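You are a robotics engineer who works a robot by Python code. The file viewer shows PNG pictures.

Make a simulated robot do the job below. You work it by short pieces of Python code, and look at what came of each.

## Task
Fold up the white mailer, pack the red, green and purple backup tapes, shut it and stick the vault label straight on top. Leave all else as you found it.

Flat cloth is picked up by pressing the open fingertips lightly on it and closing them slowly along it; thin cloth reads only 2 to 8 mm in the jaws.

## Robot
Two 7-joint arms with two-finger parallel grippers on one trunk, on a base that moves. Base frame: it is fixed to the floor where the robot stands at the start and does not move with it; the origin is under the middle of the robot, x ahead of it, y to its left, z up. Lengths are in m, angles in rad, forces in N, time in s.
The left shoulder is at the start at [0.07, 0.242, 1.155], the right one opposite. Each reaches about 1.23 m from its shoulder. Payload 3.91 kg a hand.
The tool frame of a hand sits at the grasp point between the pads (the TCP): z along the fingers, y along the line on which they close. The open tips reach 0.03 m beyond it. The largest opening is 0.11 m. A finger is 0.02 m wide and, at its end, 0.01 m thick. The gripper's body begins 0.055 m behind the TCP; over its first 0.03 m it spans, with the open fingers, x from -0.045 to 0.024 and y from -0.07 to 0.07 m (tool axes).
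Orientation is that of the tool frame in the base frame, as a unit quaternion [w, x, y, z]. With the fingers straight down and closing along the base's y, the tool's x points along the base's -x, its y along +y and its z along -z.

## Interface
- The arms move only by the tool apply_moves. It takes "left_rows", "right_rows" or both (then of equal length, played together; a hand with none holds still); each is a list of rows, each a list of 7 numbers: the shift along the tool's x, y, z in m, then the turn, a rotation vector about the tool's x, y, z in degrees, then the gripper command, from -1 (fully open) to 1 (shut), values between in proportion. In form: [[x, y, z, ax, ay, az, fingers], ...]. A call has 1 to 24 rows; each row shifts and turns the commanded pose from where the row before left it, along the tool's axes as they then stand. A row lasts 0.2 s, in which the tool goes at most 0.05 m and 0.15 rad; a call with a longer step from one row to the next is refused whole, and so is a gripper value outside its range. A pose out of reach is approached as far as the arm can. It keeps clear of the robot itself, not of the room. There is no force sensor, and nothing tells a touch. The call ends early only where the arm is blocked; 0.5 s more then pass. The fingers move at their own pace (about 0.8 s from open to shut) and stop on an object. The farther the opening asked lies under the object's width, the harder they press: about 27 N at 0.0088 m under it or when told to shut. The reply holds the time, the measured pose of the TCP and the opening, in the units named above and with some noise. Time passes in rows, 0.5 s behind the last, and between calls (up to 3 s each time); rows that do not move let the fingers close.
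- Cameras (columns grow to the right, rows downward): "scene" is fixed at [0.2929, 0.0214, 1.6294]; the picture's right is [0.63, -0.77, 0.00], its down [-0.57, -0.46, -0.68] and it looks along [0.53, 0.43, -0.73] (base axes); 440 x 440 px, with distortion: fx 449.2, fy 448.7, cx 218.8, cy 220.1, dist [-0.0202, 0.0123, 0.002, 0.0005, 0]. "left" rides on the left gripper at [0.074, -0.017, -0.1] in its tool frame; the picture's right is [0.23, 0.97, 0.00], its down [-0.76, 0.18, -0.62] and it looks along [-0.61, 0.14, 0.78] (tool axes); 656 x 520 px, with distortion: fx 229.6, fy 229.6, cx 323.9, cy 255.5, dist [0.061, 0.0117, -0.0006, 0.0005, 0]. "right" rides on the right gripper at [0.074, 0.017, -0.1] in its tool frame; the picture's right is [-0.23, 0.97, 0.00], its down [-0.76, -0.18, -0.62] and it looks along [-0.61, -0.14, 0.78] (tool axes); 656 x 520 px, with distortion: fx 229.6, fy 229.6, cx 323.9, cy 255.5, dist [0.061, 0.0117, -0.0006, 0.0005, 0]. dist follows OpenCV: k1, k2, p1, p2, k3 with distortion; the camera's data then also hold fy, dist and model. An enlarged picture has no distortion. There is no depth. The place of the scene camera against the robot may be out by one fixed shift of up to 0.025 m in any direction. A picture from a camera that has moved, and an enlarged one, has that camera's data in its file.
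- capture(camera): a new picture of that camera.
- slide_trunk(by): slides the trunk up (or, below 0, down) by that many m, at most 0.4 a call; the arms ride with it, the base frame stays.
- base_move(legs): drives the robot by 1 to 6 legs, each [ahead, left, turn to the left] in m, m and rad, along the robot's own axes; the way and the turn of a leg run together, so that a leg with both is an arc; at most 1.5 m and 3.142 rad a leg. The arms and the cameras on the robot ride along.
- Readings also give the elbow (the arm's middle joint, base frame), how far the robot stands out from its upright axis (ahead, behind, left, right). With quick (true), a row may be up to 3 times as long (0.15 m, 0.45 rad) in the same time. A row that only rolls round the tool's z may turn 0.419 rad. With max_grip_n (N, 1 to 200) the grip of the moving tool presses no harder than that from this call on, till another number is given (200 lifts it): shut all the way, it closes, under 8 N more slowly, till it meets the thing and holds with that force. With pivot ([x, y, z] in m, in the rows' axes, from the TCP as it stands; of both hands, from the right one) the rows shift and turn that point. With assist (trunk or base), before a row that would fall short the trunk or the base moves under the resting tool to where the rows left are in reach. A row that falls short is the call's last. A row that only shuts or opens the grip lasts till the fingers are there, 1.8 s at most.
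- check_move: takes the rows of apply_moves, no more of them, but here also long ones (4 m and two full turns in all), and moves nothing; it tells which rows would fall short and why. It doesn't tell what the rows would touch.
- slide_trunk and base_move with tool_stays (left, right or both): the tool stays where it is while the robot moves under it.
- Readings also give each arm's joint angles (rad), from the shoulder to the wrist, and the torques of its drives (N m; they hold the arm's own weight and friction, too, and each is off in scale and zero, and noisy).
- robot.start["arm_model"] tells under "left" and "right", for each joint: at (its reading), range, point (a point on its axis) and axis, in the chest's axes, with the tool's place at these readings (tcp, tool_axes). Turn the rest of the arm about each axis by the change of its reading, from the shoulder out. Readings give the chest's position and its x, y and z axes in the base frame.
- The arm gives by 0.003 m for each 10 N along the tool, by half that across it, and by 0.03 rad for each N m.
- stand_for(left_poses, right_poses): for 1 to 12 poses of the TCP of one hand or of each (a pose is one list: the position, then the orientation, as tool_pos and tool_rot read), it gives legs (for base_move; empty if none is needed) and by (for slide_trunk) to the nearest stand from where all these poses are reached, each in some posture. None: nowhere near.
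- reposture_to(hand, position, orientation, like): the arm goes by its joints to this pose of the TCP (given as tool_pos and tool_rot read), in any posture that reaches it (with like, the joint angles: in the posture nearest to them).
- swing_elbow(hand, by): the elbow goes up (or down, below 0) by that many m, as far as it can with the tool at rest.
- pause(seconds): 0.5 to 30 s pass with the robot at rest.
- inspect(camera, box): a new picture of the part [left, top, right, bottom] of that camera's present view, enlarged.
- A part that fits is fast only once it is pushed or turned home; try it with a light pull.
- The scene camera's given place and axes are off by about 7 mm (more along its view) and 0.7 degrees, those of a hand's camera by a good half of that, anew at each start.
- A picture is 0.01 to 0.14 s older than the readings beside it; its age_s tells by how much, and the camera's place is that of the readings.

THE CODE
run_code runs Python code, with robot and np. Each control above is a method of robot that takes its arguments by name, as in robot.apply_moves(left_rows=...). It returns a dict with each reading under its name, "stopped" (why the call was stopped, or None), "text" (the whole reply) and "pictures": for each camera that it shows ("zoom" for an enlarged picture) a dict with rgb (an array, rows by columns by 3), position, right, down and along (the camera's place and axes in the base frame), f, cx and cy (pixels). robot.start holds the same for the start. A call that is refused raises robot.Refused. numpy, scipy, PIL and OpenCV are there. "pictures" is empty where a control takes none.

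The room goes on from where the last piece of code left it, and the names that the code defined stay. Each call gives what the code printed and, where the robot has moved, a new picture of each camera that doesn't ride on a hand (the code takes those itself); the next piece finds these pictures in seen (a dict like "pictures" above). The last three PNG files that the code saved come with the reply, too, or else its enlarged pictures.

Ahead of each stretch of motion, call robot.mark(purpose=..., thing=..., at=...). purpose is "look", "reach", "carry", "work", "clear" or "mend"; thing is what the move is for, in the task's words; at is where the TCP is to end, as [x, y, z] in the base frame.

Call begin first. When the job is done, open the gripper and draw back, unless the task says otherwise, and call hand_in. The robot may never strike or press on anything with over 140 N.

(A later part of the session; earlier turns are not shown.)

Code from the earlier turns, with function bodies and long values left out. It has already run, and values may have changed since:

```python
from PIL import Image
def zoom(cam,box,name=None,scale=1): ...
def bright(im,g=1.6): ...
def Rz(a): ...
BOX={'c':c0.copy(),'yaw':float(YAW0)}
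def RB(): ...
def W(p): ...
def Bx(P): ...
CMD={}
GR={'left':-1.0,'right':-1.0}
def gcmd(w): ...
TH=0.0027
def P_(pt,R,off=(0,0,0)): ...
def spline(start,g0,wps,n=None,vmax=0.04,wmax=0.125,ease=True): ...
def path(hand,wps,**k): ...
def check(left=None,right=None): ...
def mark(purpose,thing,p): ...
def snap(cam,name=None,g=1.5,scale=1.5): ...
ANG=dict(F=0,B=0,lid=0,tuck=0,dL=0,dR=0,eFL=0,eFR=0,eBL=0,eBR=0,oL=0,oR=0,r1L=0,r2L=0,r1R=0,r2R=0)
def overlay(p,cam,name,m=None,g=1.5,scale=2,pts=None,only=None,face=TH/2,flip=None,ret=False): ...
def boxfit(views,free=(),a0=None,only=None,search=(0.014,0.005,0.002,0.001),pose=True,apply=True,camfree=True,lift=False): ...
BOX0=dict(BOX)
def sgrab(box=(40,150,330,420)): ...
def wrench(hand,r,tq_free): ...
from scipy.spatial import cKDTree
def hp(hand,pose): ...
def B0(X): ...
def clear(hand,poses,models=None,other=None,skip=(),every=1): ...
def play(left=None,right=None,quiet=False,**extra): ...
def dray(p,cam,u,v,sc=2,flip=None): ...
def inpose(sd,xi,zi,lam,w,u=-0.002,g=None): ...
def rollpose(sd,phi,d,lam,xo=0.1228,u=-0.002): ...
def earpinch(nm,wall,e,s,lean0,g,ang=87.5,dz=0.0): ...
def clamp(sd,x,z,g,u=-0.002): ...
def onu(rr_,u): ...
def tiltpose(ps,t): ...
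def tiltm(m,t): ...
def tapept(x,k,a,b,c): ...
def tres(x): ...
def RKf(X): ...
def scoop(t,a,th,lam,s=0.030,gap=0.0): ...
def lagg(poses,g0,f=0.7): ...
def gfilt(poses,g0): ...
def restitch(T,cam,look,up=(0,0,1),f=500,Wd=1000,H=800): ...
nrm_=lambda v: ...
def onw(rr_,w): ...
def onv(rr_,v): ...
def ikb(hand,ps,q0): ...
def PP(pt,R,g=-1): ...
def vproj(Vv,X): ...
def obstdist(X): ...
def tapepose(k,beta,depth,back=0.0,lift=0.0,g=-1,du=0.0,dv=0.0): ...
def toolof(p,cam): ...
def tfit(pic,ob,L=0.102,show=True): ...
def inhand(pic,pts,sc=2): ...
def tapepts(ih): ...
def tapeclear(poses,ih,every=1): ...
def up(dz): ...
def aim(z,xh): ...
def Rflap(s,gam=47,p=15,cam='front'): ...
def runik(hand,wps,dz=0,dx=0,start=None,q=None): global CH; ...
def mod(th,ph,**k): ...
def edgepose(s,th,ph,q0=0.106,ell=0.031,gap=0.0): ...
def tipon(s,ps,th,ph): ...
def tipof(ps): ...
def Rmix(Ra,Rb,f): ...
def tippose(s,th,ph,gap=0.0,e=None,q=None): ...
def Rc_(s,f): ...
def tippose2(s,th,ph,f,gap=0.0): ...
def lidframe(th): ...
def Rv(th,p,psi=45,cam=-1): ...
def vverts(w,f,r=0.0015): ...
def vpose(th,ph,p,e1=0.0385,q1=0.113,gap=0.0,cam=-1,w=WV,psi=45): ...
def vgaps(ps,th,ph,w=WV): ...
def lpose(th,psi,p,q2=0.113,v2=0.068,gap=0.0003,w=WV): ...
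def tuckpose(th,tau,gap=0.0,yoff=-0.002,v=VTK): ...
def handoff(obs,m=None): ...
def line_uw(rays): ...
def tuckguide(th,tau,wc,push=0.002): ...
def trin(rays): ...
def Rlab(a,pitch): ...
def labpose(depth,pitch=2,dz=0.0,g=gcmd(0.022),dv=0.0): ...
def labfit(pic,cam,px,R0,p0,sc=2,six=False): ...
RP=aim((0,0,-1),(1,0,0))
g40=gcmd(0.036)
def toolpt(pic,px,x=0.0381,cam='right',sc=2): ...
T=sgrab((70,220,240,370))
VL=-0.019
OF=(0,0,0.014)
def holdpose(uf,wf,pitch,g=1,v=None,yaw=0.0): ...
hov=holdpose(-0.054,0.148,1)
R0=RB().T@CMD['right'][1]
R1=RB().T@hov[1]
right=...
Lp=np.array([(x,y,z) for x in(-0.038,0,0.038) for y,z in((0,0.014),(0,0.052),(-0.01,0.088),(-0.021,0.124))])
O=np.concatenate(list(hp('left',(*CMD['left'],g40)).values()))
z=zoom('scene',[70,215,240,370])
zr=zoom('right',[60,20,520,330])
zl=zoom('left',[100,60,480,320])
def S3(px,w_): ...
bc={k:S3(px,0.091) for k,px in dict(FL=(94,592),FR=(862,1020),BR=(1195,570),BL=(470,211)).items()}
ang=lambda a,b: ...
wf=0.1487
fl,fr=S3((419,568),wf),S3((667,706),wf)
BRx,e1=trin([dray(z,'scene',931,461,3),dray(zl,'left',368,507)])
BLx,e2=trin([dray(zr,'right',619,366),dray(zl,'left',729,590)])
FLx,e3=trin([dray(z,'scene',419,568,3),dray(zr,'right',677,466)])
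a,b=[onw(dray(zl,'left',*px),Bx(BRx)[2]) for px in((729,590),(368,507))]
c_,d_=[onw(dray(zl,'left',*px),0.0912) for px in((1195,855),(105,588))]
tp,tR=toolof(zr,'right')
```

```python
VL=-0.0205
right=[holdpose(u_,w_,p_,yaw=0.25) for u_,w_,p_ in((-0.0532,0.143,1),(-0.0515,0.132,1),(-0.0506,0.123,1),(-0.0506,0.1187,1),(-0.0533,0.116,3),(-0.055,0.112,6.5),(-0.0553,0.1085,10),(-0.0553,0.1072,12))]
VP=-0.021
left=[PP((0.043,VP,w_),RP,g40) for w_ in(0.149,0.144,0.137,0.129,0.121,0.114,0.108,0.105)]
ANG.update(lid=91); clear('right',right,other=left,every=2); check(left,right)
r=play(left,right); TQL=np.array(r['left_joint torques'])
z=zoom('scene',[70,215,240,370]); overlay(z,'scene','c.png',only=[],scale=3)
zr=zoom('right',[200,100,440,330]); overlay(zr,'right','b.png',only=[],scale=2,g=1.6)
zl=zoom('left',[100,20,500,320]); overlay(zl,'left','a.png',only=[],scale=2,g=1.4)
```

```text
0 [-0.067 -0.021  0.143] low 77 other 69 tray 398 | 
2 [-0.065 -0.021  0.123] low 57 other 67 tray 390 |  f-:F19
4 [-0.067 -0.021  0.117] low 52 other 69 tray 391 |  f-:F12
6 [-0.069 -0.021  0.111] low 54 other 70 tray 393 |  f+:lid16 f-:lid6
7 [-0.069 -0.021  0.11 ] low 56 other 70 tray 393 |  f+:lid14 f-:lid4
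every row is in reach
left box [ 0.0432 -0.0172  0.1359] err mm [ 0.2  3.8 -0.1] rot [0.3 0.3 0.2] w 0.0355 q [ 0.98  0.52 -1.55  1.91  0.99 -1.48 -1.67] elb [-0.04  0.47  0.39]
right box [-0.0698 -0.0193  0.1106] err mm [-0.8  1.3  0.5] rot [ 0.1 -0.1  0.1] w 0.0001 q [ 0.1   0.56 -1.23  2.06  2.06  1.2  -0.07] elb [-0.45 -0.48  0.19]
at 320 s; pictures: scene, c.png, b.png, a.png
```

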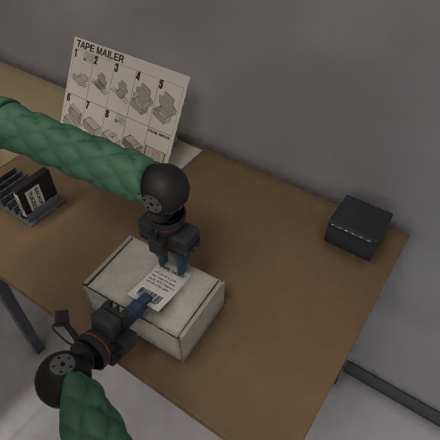

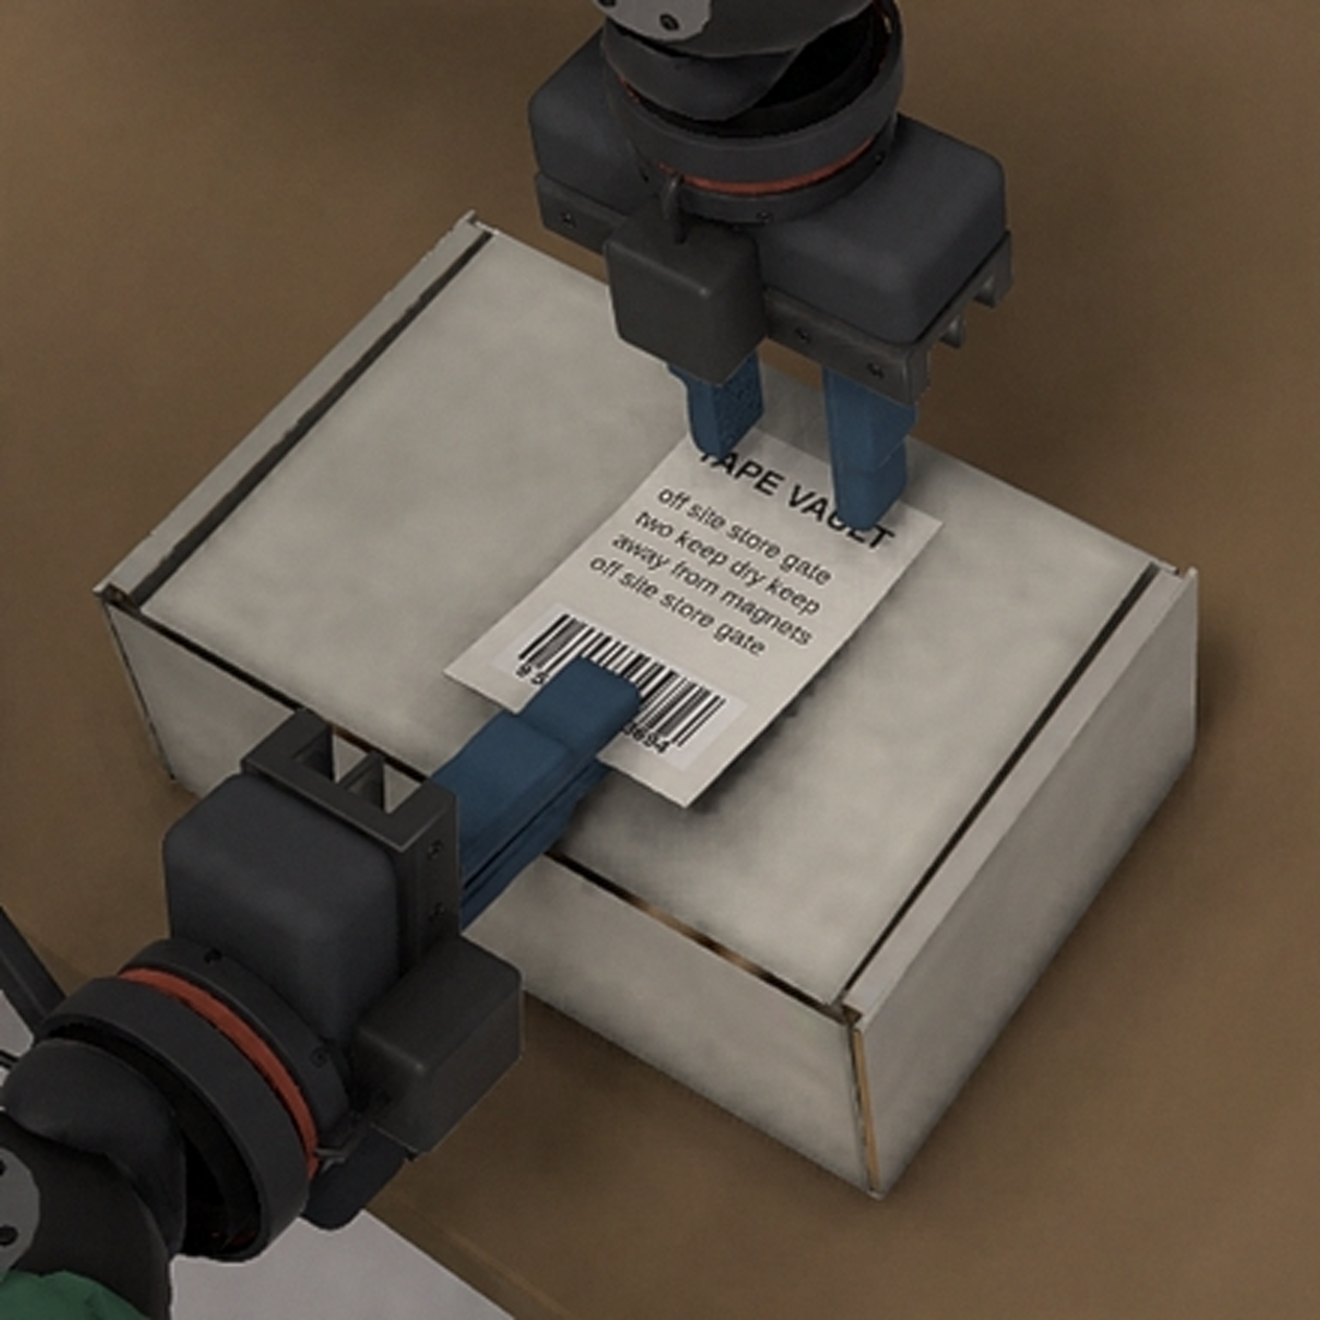

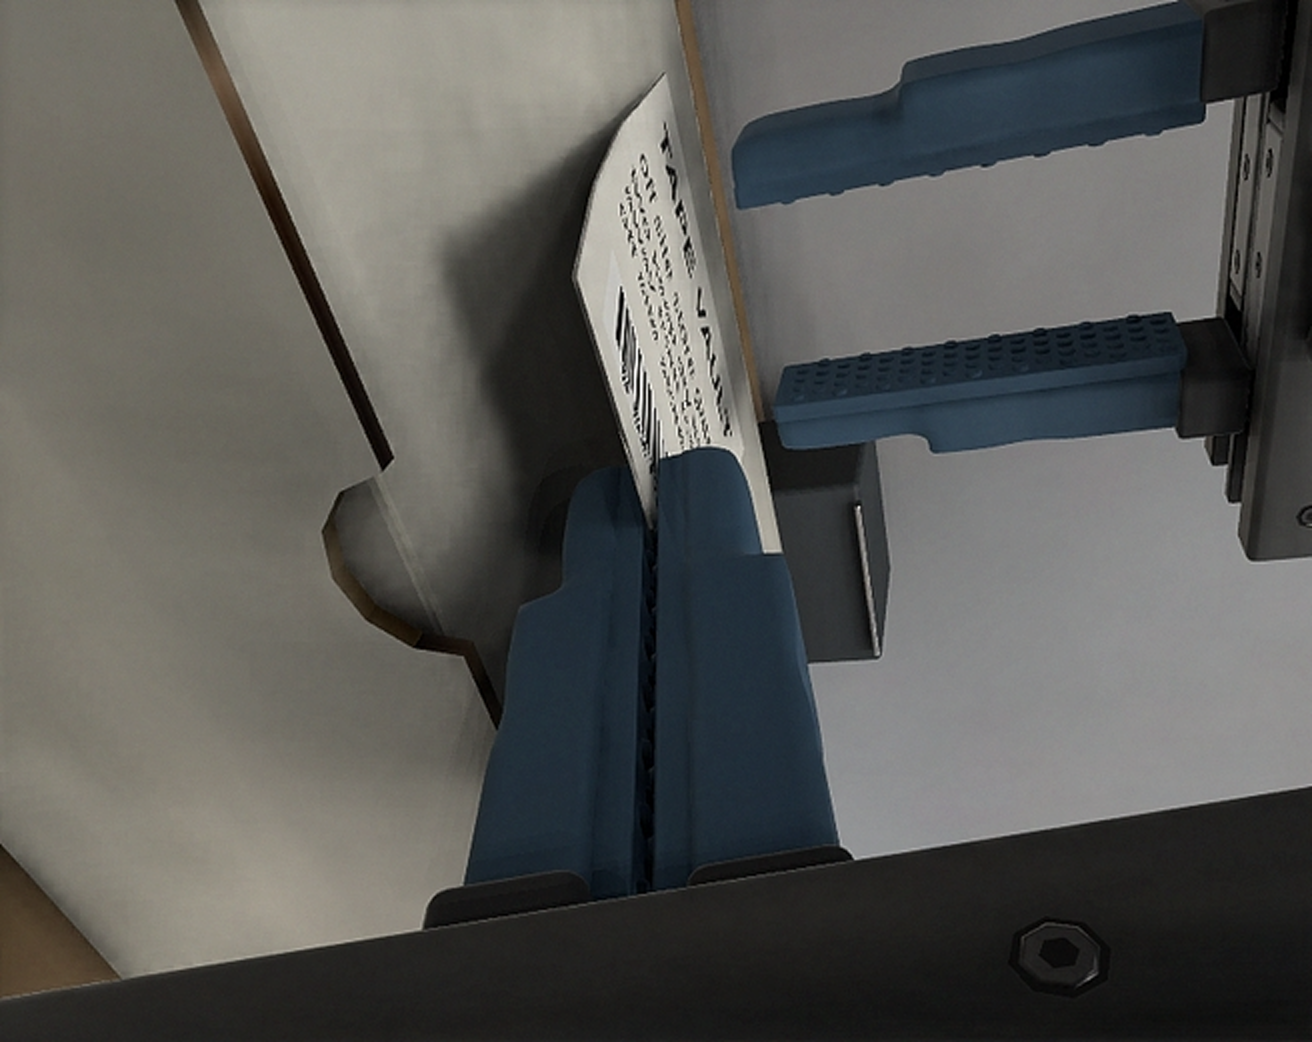

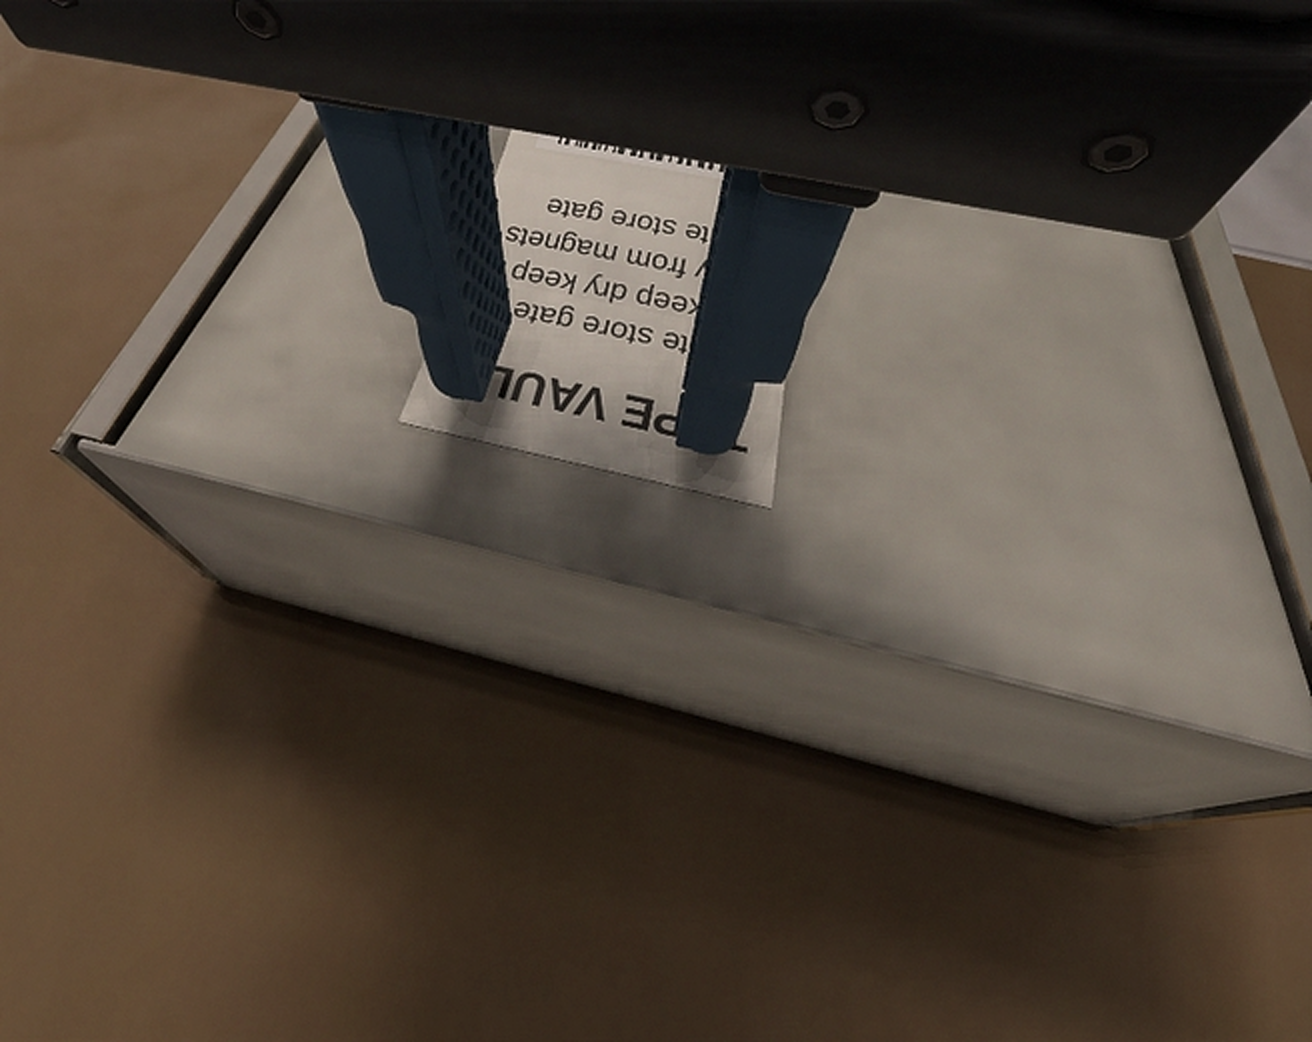

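```python
print([np.round(S3(px,w_),4) for px,w_ in(((444,672),0.1077),((685,807),0.1077),((942,523),0.092))],[np.round(onw(dray(zl,'left',*px),0.092),4) for px in((772,508),(399,422))])
left=[PP((0.043,-0.0225,w_),RP,g40) for w_ in(0.100,0.094,0.090,0.0875,0.0870)]
mark('work','vault label',left[-1][0])
r=play(left); print(wrench('left',r,TQL))
if not r.get('bad'):
    g9=gcmd(0.009); p_,R_=CMD['right']; ub=RB()@np.array((1.,0,0)); up_=np.array((0,0,1.))
    right=[(p_+up_*0.0015,R_,g9),(p_+up_*0.002,R_,g9)]+[(p_-ub*a+up_*b,R_,g9) for a,b in((0.005,0.0025),(0.015,0.004),(0.028,0.006),(0.040,0.009),(0.046,0.011))]
    check(None,right); mark('clear','vault label',right[-1][0])
    r=play(None,right)
z=zoom('scene',[70,215,240,370]); overlay(z,'scene','c.png',only=[],scale=3)
zr=zoom('right',[200,100,440,330]); overlay(zr,'right','b.png',only=[],scale=2,g=1.6)
```

```text
[array([-0.0571,  0.0187,  0.1077]), array([-0.0572, -0.0565,  0.1077]), array([ 0.0555, -0.0557,  0.092 ])] [array([0.0544, 0.0202, 0.092 ]), array([ 0.0547, -0.0547,  0.092 ])]
left box [ 0.042  -0.021   0.1228] err mm [-1.   1.5  4.8] rot [0.  0.1 0.2] w 0.0353 q [ 0.96  0.52 -1.56  1.89  0.97 -1.47 -1.67] elb [-0.04  0.47  0.39]
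right box [-0.0696 -0.0192  0.1105] err mm [-0.6  1.3  0.4] rot [ 0.1 -0.1  0.1] w 0.0001 q [ 0.1   0.56 -1.23  2.06  2.06  1.2  -0.07] elb [-0.45 -0.48  0.19]
[-0.9  1.8 15.8]
every row is in reach
left box [ 0.0419 -0.021   0.1224] err mm [-1.1  1.5  4.4] rot [0.  0.1 0.2] w 0.0353 q [ 0.96  0.51 -1.56  1.89  0.97 -1.47 -1.67] elb [-0.04  0.47  0.39]
right box [-0.1154 -0.0207  0.1226] err mm [-0.4 -0.2  1.5] rot [0.  0.  0.2] w 0.0083 q [ 0.05  0.58 -1.26  2.12  2.    1.24 -0.08] elb [-0.48 -0.49  0.2 ]
at 323 s; pictures: scene, c.png, b.png
```

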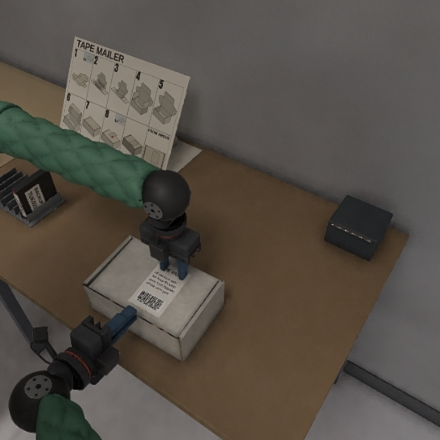

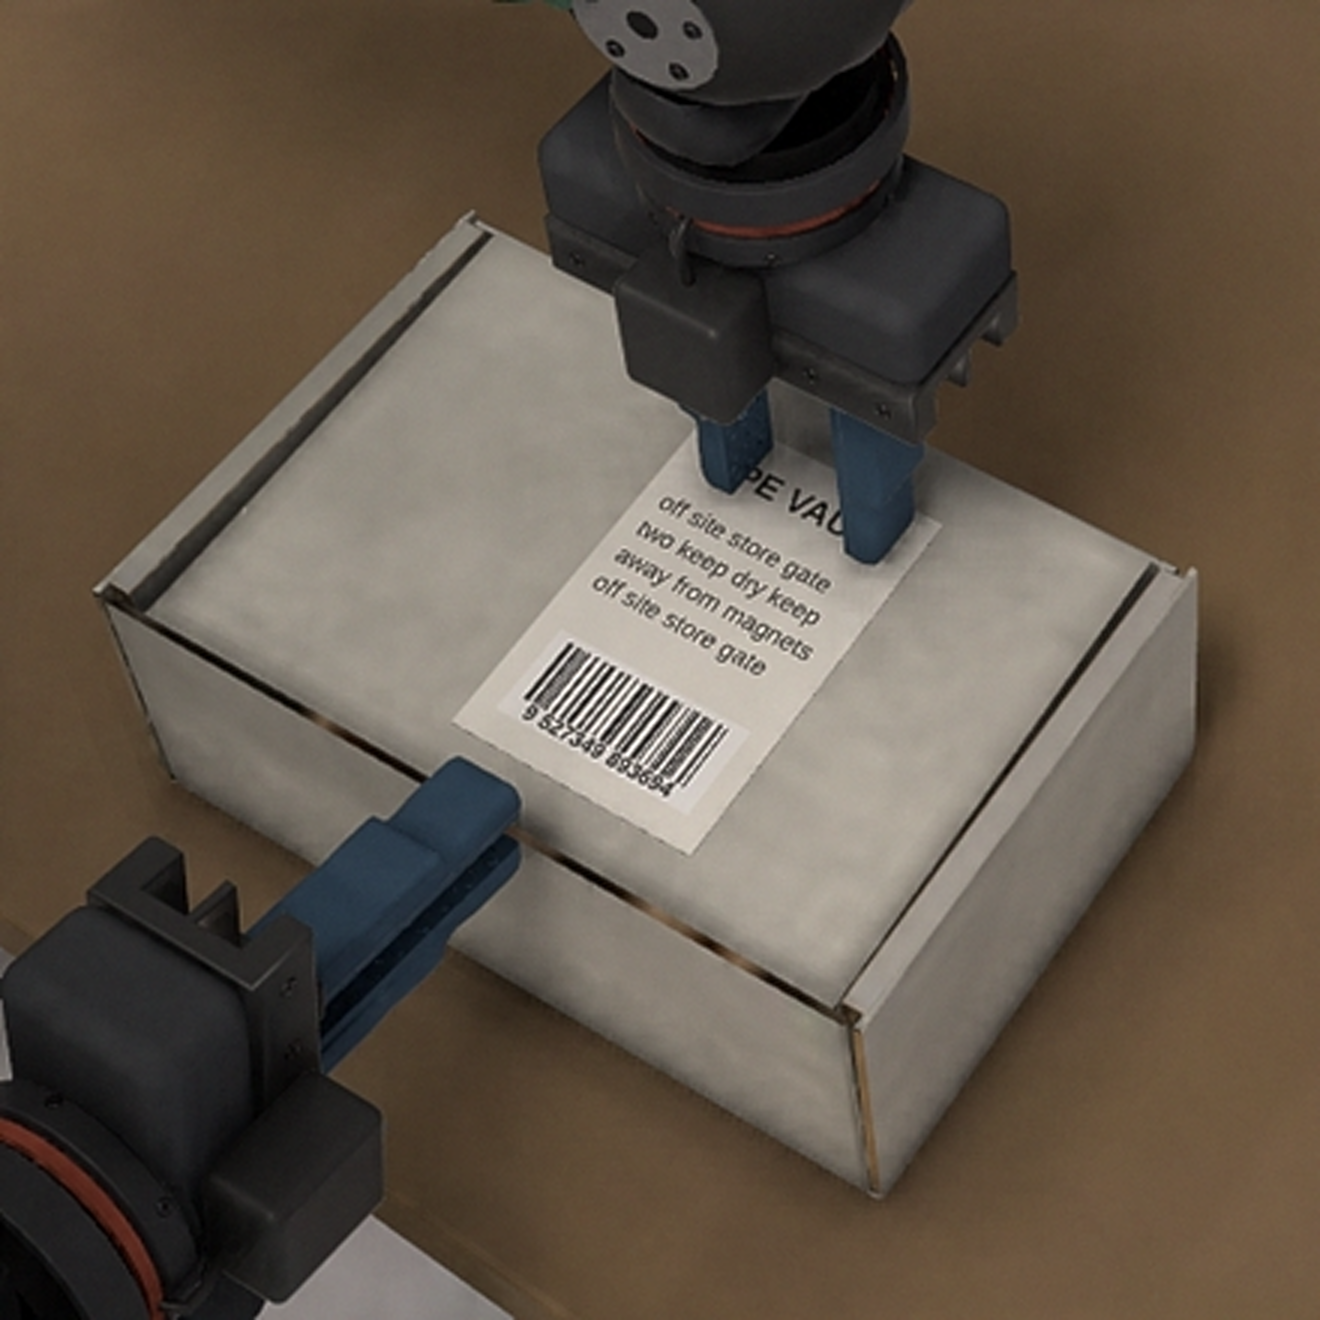

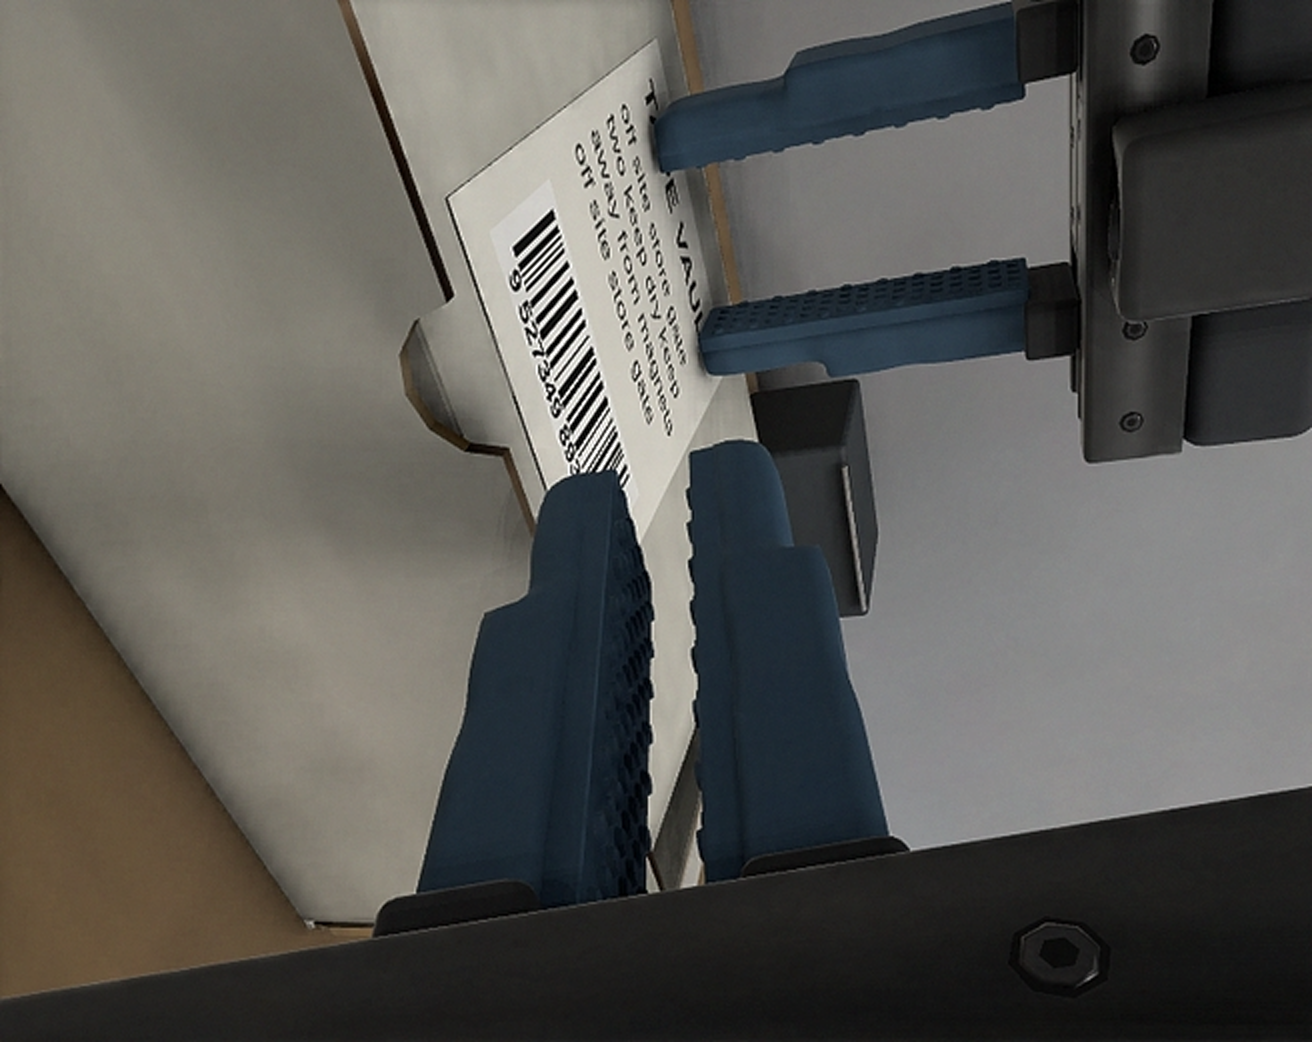

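```python
def dab(u0,u1,w1): return [PP((u_,-0.0225,w_),RP,g40) for u_,w_ in((u0,0.095),(u0+0.2*(u1-u0),0.101),(u0+0.75*(u1-u0),0.102),(u1,0.096),(u1,0.090),(u1,w1+0.001),(u1,w1),(u1,w1),(u1,w1))]
la=dab(0.043,0.0,0.0850); lb=dab(0.0,-0.042,0.0830)
right=spline(CMD['right'],GR['right'],[PP((-0.105,-0.09,0.14),Rflap(-1,84,15,'front'),-1),PP((-0.10,-0.24,0.19),Rflap(-1,66,22,'front'),-1)],n=9)
right=[(p,R,g9 if i<2 else -1) for i,(p,R,g) in enumerate(right)]
clear('right',right,other=la,every=2); check(la+lb,right)
mark('work','vault label',lb[-1][0])
r=play(la+lb,right); print(wrench('left',r,TQL))
z=zoom('scene',[70,215,240,370]); overlay(z,'scene','c.png',only=[],scale=3)
pr=snap('right','b.png')
```

```text
0 [-0.118 -0.028  0.124] low 70 other 96 tray 430 |  f-:F18
2 [-0.133 -0.085  0.145] low 74 other 60 disp 466 | 
4 [-0.139 -0.15   0.168] low 96 other 80 disp 461 | 
6 [-0.134 -0.218  0.191] low 118 other 121 disp 454 | 
8 [-0.126 -0.252  0.202] low 129 other 146 disp 450 | 
every row is in reach
left box [-0.043  -0.0226  0.1186] err mm [-1.  -0.1  4.6] rot [-0.1  0.   0.2] w 0.0355 q [ 0.91  0.53 -1.6   2.03  0.89 -1.5  -1.54] elb [-0.06  0.48  0.37]
right box [-0.1253 -0.2524  0.2007] err mm [ 0.9 -0.7 -0.9] rot [ 0.1 -0.   0.1] w 0.1101 q [ 0.13  1.28 -1.18  2.4   2.28  0.7   0.12] elb [-0.49 -0.73  0.48]
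[ 0.4 -0.7 14.2]
at 328 s; pictures: scene, c.png, b.png
```

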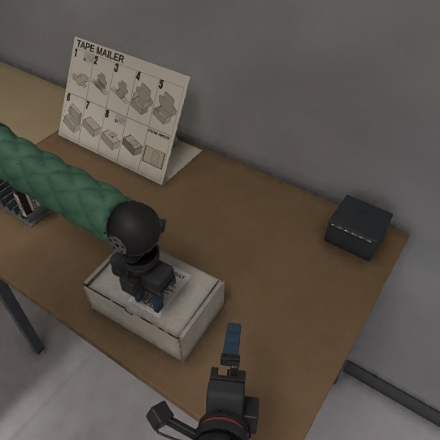

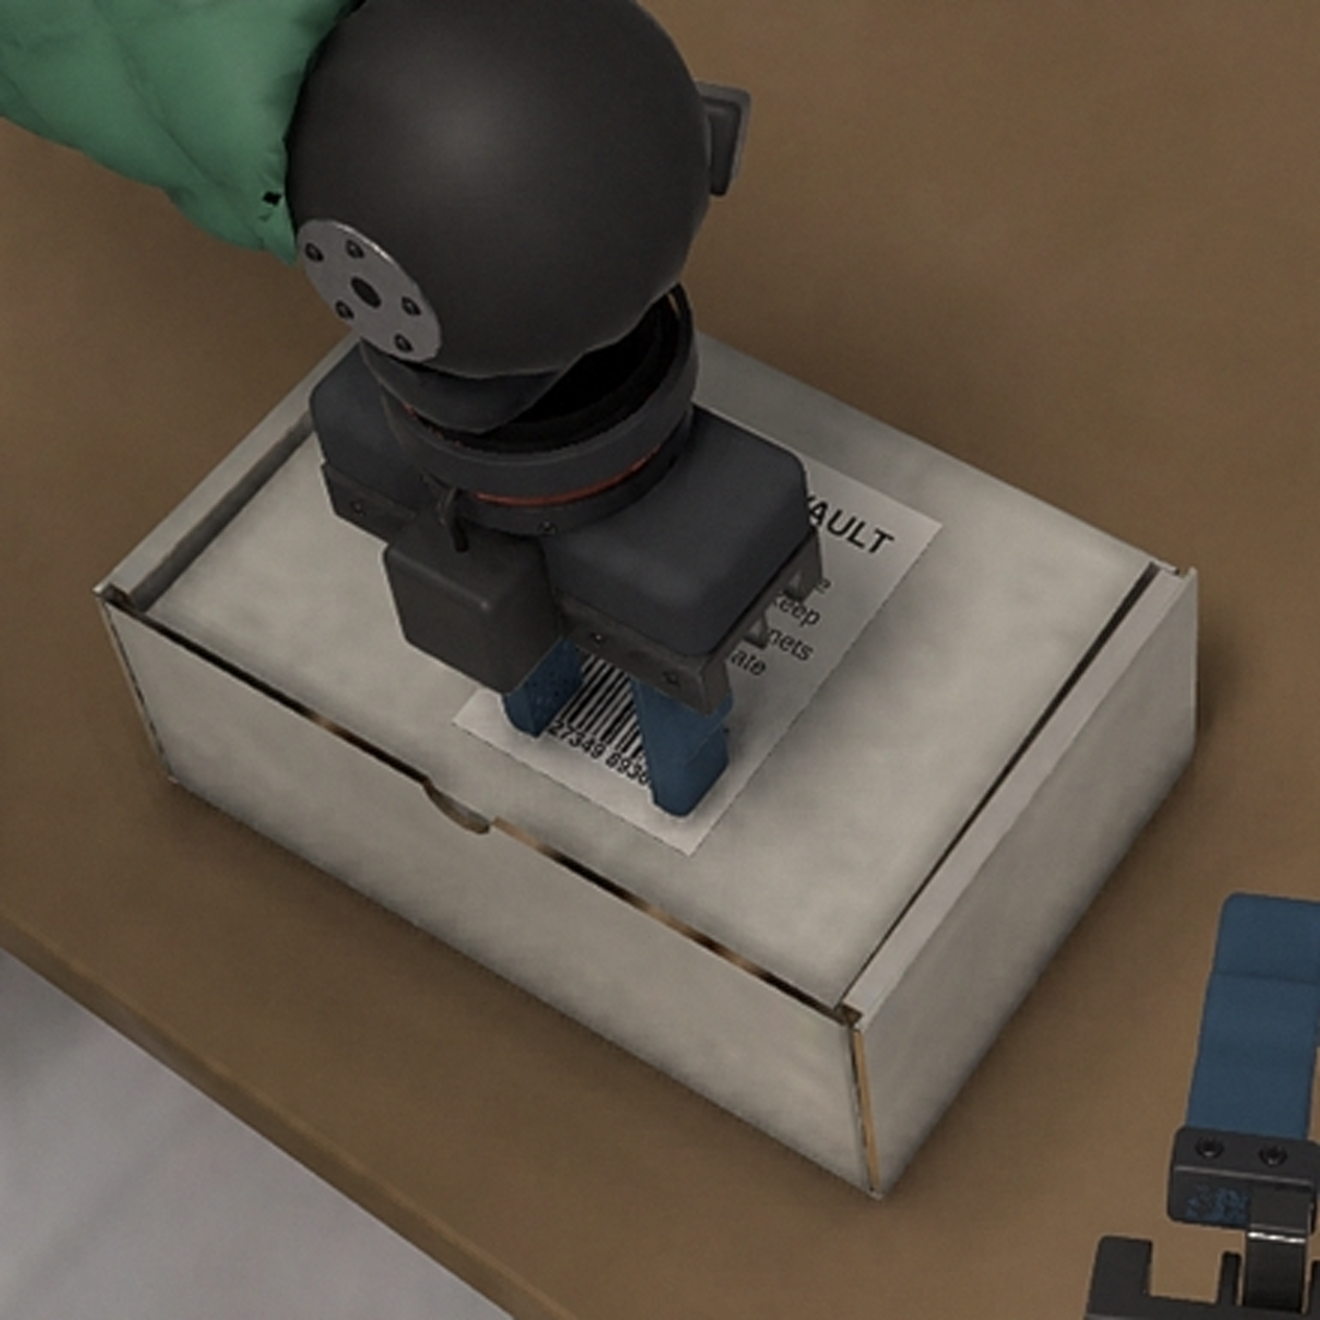

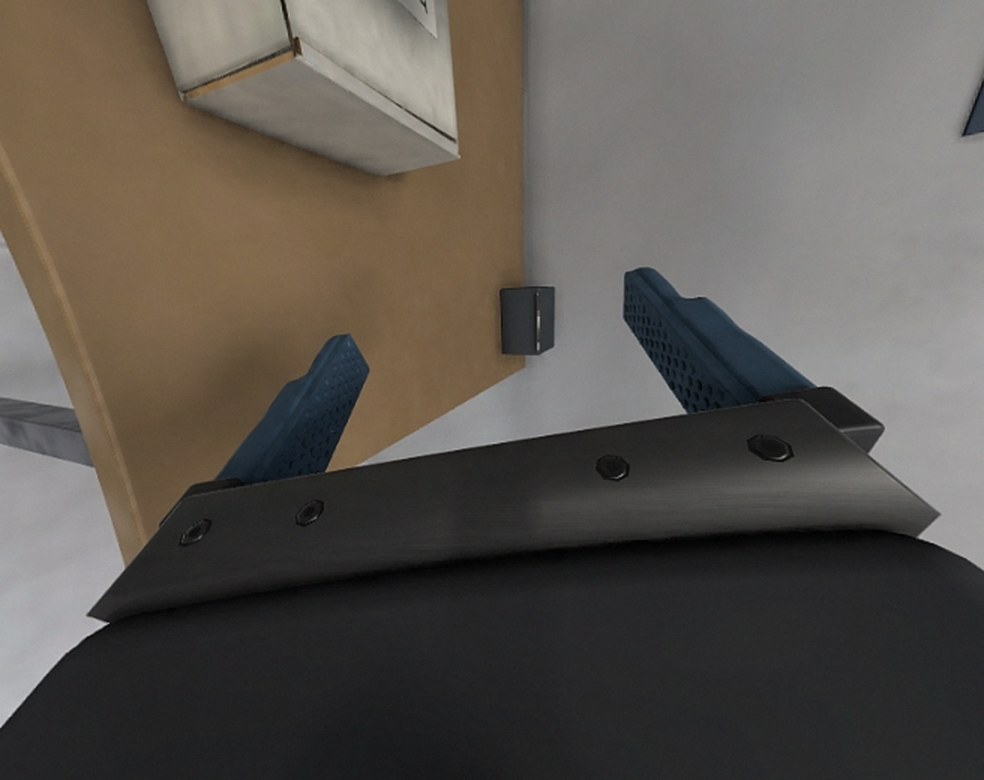

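```python
left=path('left',[PP((-0.042,-0.022,0.115),RP,g40),PP((-0.02,0.03,0.175),RP,-1),PP((0.02,0.16,0.215),aim((0,-0.25,-1),(1,0,0)),-1)],vmax=0.035)
left=[(p,R,g40 if i<3 else -1) for i,(p,R,g) in enumerate(left)]
clear('left',left,every=2); check(left)
mark('clear','white mailer',left[-1][0])
r=play(left)
z=zoom('scene',[70,215,240,370]); overlay(z,'scene','c.png',only=[],scale=3)
pl=snap('left','a.png',scale=2)
zr=zoom('right',[60,0,340,140]); overlay(zr,'right','b.png',only=[],scale=2,g=1.5)
```

```text
0 [-0.042 -0.022  0.123] low 91 other 134 card 369 |  f+:lid2 f-:lid2
2 [-0.036 -0.009  0.175] low 143 other 146 card 369 | 
4 [-0.016  0.043  0.213] low 180 other 201 card 334 | 
6 [0.002 0.1   0.235] low 195 other 261 tape0 287 | 
8 [0.018 0.158 0.245] low 199 other 322 tape0 236 | 
9 [0.02  0.168 0.245] low 199 other 331 tape0 228 | 
every row is in reach
left box [0.0185 0.1696 0.2439] err mm [-1.5  2.1 -1.2] rot [0.2 0.2 0.1] w 0.1096 q [ 0.97  1.01 -1.4   2.22  1.19 -1.26 -1.89] elb [-0.17  0.68  0.49]
right box [-0.1248 -0.2521  0.2006] err mm [ 1.4 -0.5 -1. ] rot [ 0.1 -0.   0.1] w 0.1101 q [ 0.12  1.28 -1.17  2.39  2.27  0.7   0.12] elb [-0.49 -0.73  0.48]
at 330 s; pictures: scene, c.png, a.png, b.png
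```

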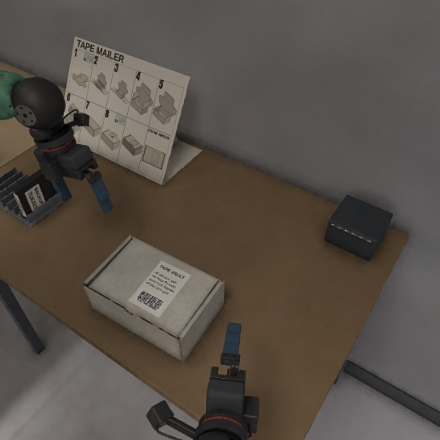

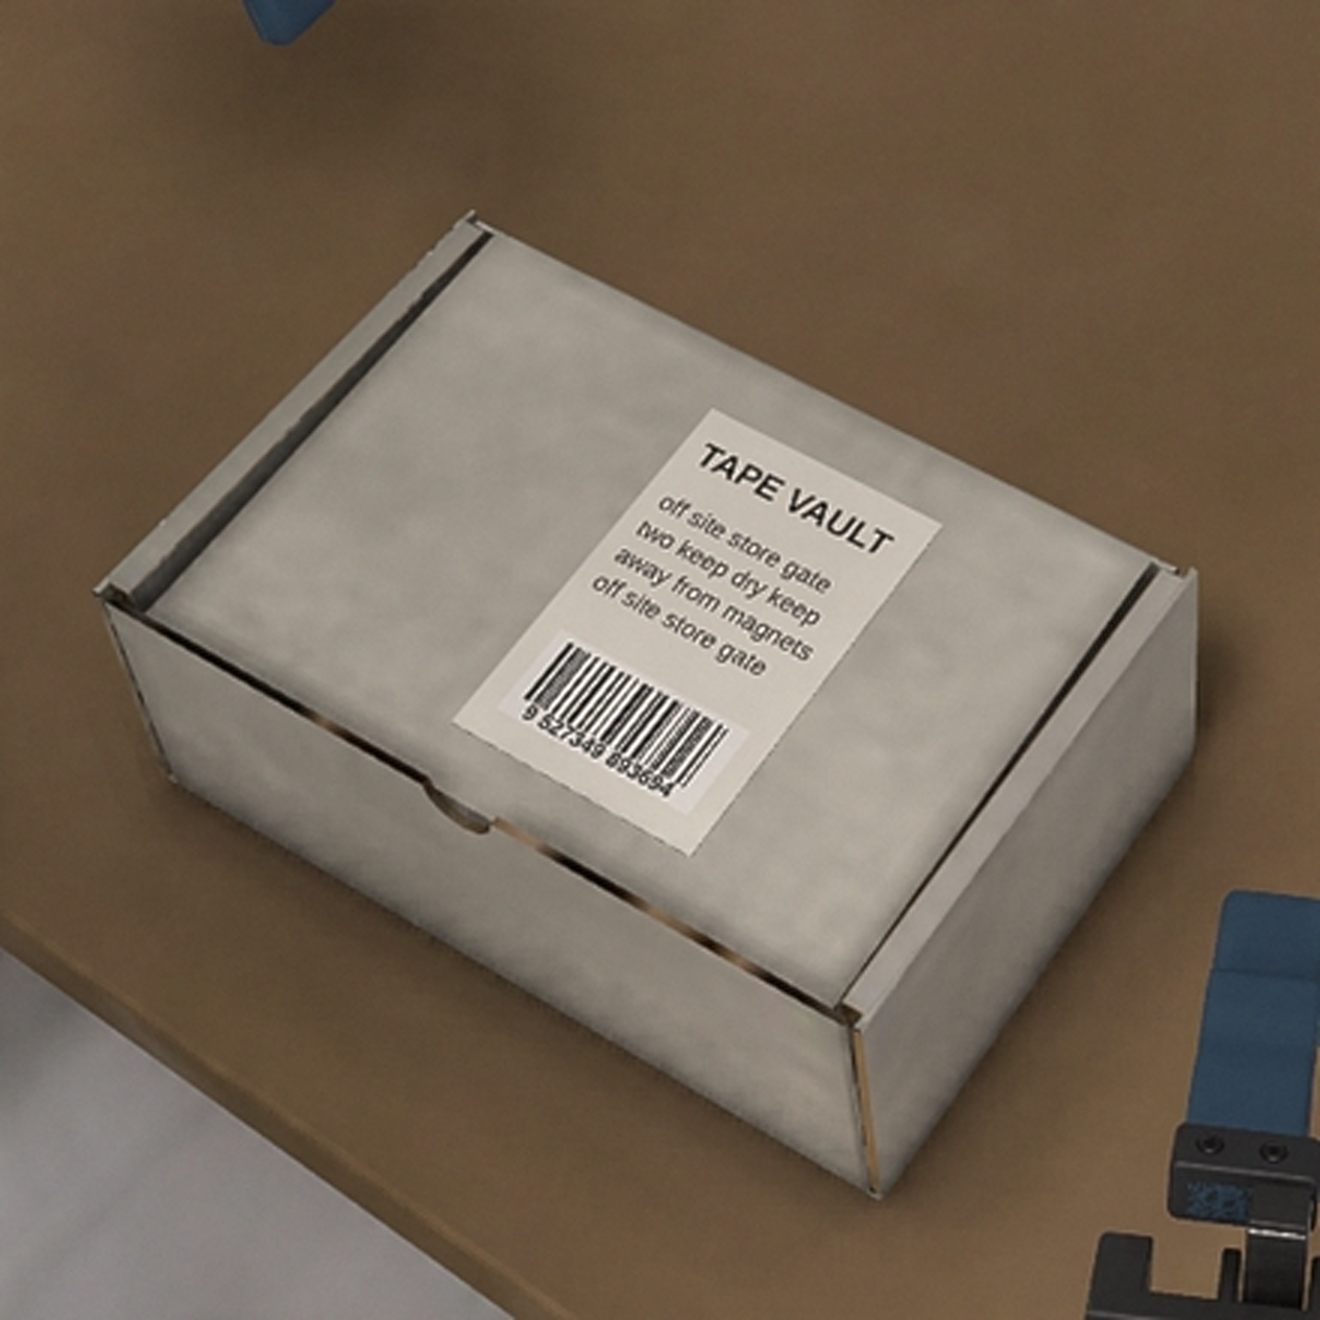

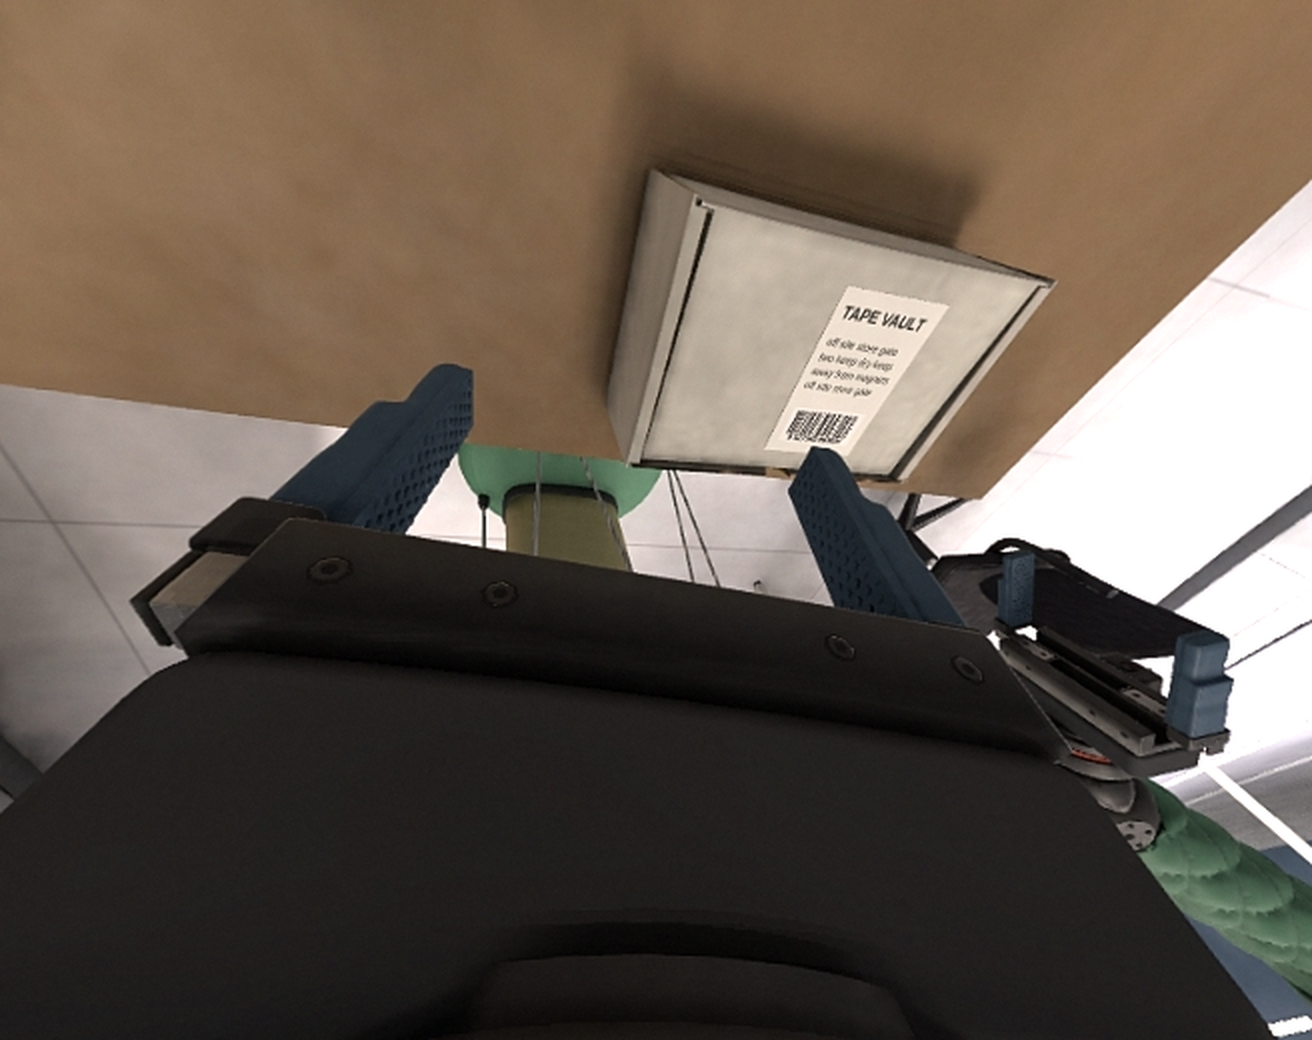

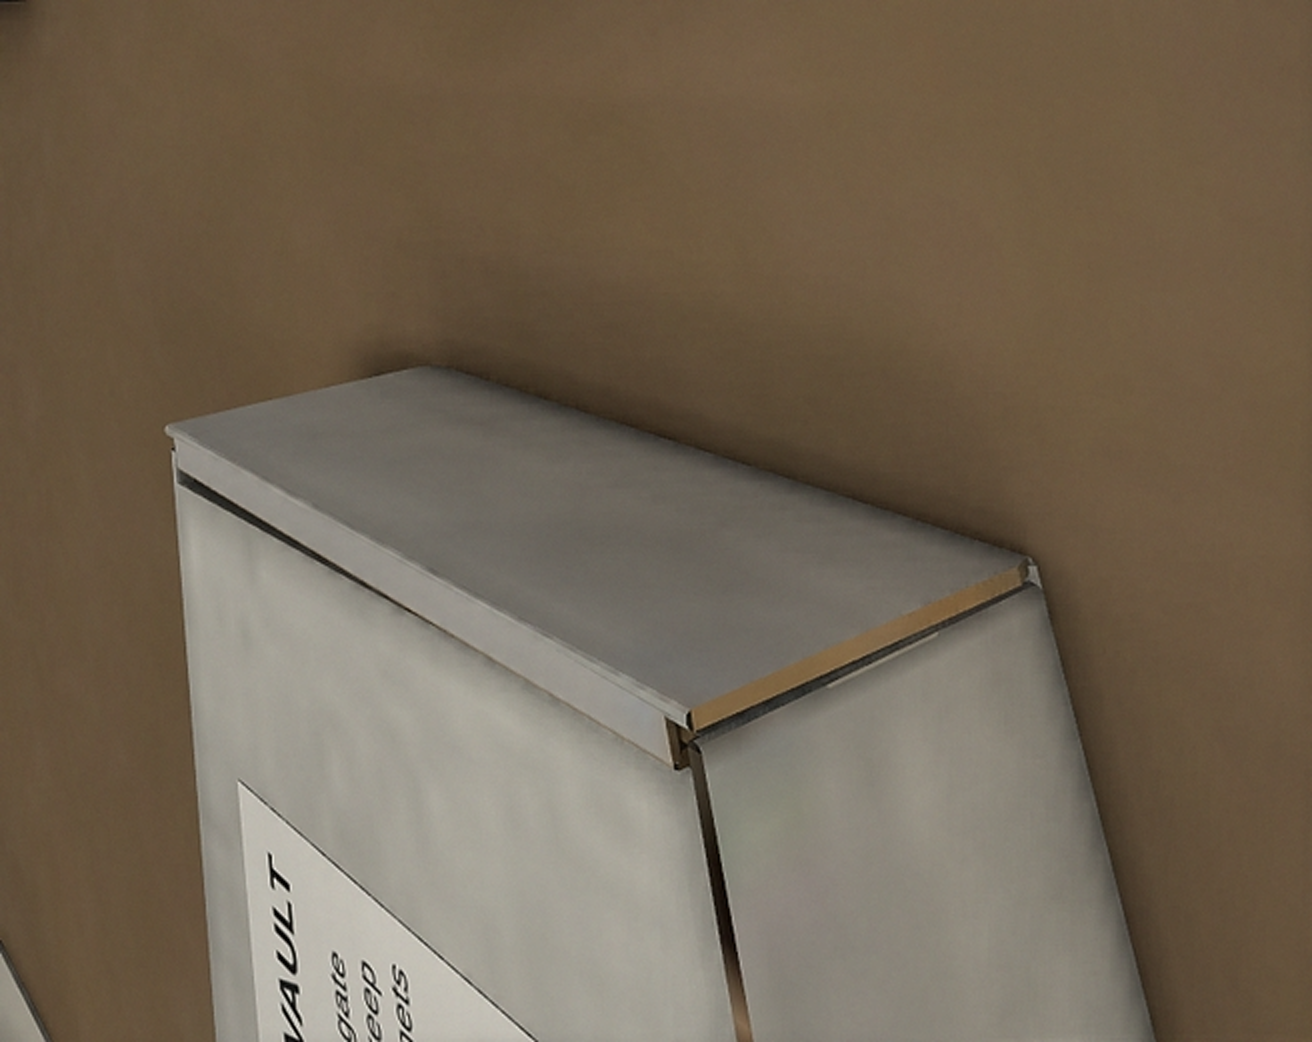

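```python
lw=lambda u_:0.0914+(u_-0.043)*0.044
c={k:S3(px,lw(u_)) for k,(px,u_) in dict(BL=((712,407),0.055),BR=((942,524),0.055),FR=((693,856),-0.058),FL=((452,721),-0.058)).items()}
print({k:np.round(v,4) for k,v in c.items()}); print('label yaw',ang(c['BL'],c['FL']),ang(c['BR'],c['FR']),ang(c['FL'],c['FR'])-90,ang(c['BL'],c['BR'])-90,'centre',np.mean(list(c.values()),0))
a=np.asarray(robot.start['pictures']['scene']['rgb']); b=np.asarray(snap('scene')['rgb'])
Image.fromarray(bright(np.concatenate([a,b],1),1.5)).resize((1760,880),Image.LANCZOS).save('a.png')
print('box against the start',B0(np.zeros((1,3))),np.degrees(BOX['yaw']-BOX0['yaw']))
```

```text
{'BL': array([0.0555, 0.0198, 0.0919]), 'BR': array([ 0.0553, -0.0558,  0.0919]), 'FR': array([-0.0581, -0.0571,  0.087 ]), 'FL': array([-0.0584,  0.019 ,  0.087 ])}
label yaw 0.4330642965009162 0.6358911299517763 0.15879870305950305 -0.13528071537425035 centre [-0.0014 -0.0185  0.0894]
box against the start [[-0.05    0.0073  0.    ]] 3.059402484994895
at 330 s; pictures: a.png
```

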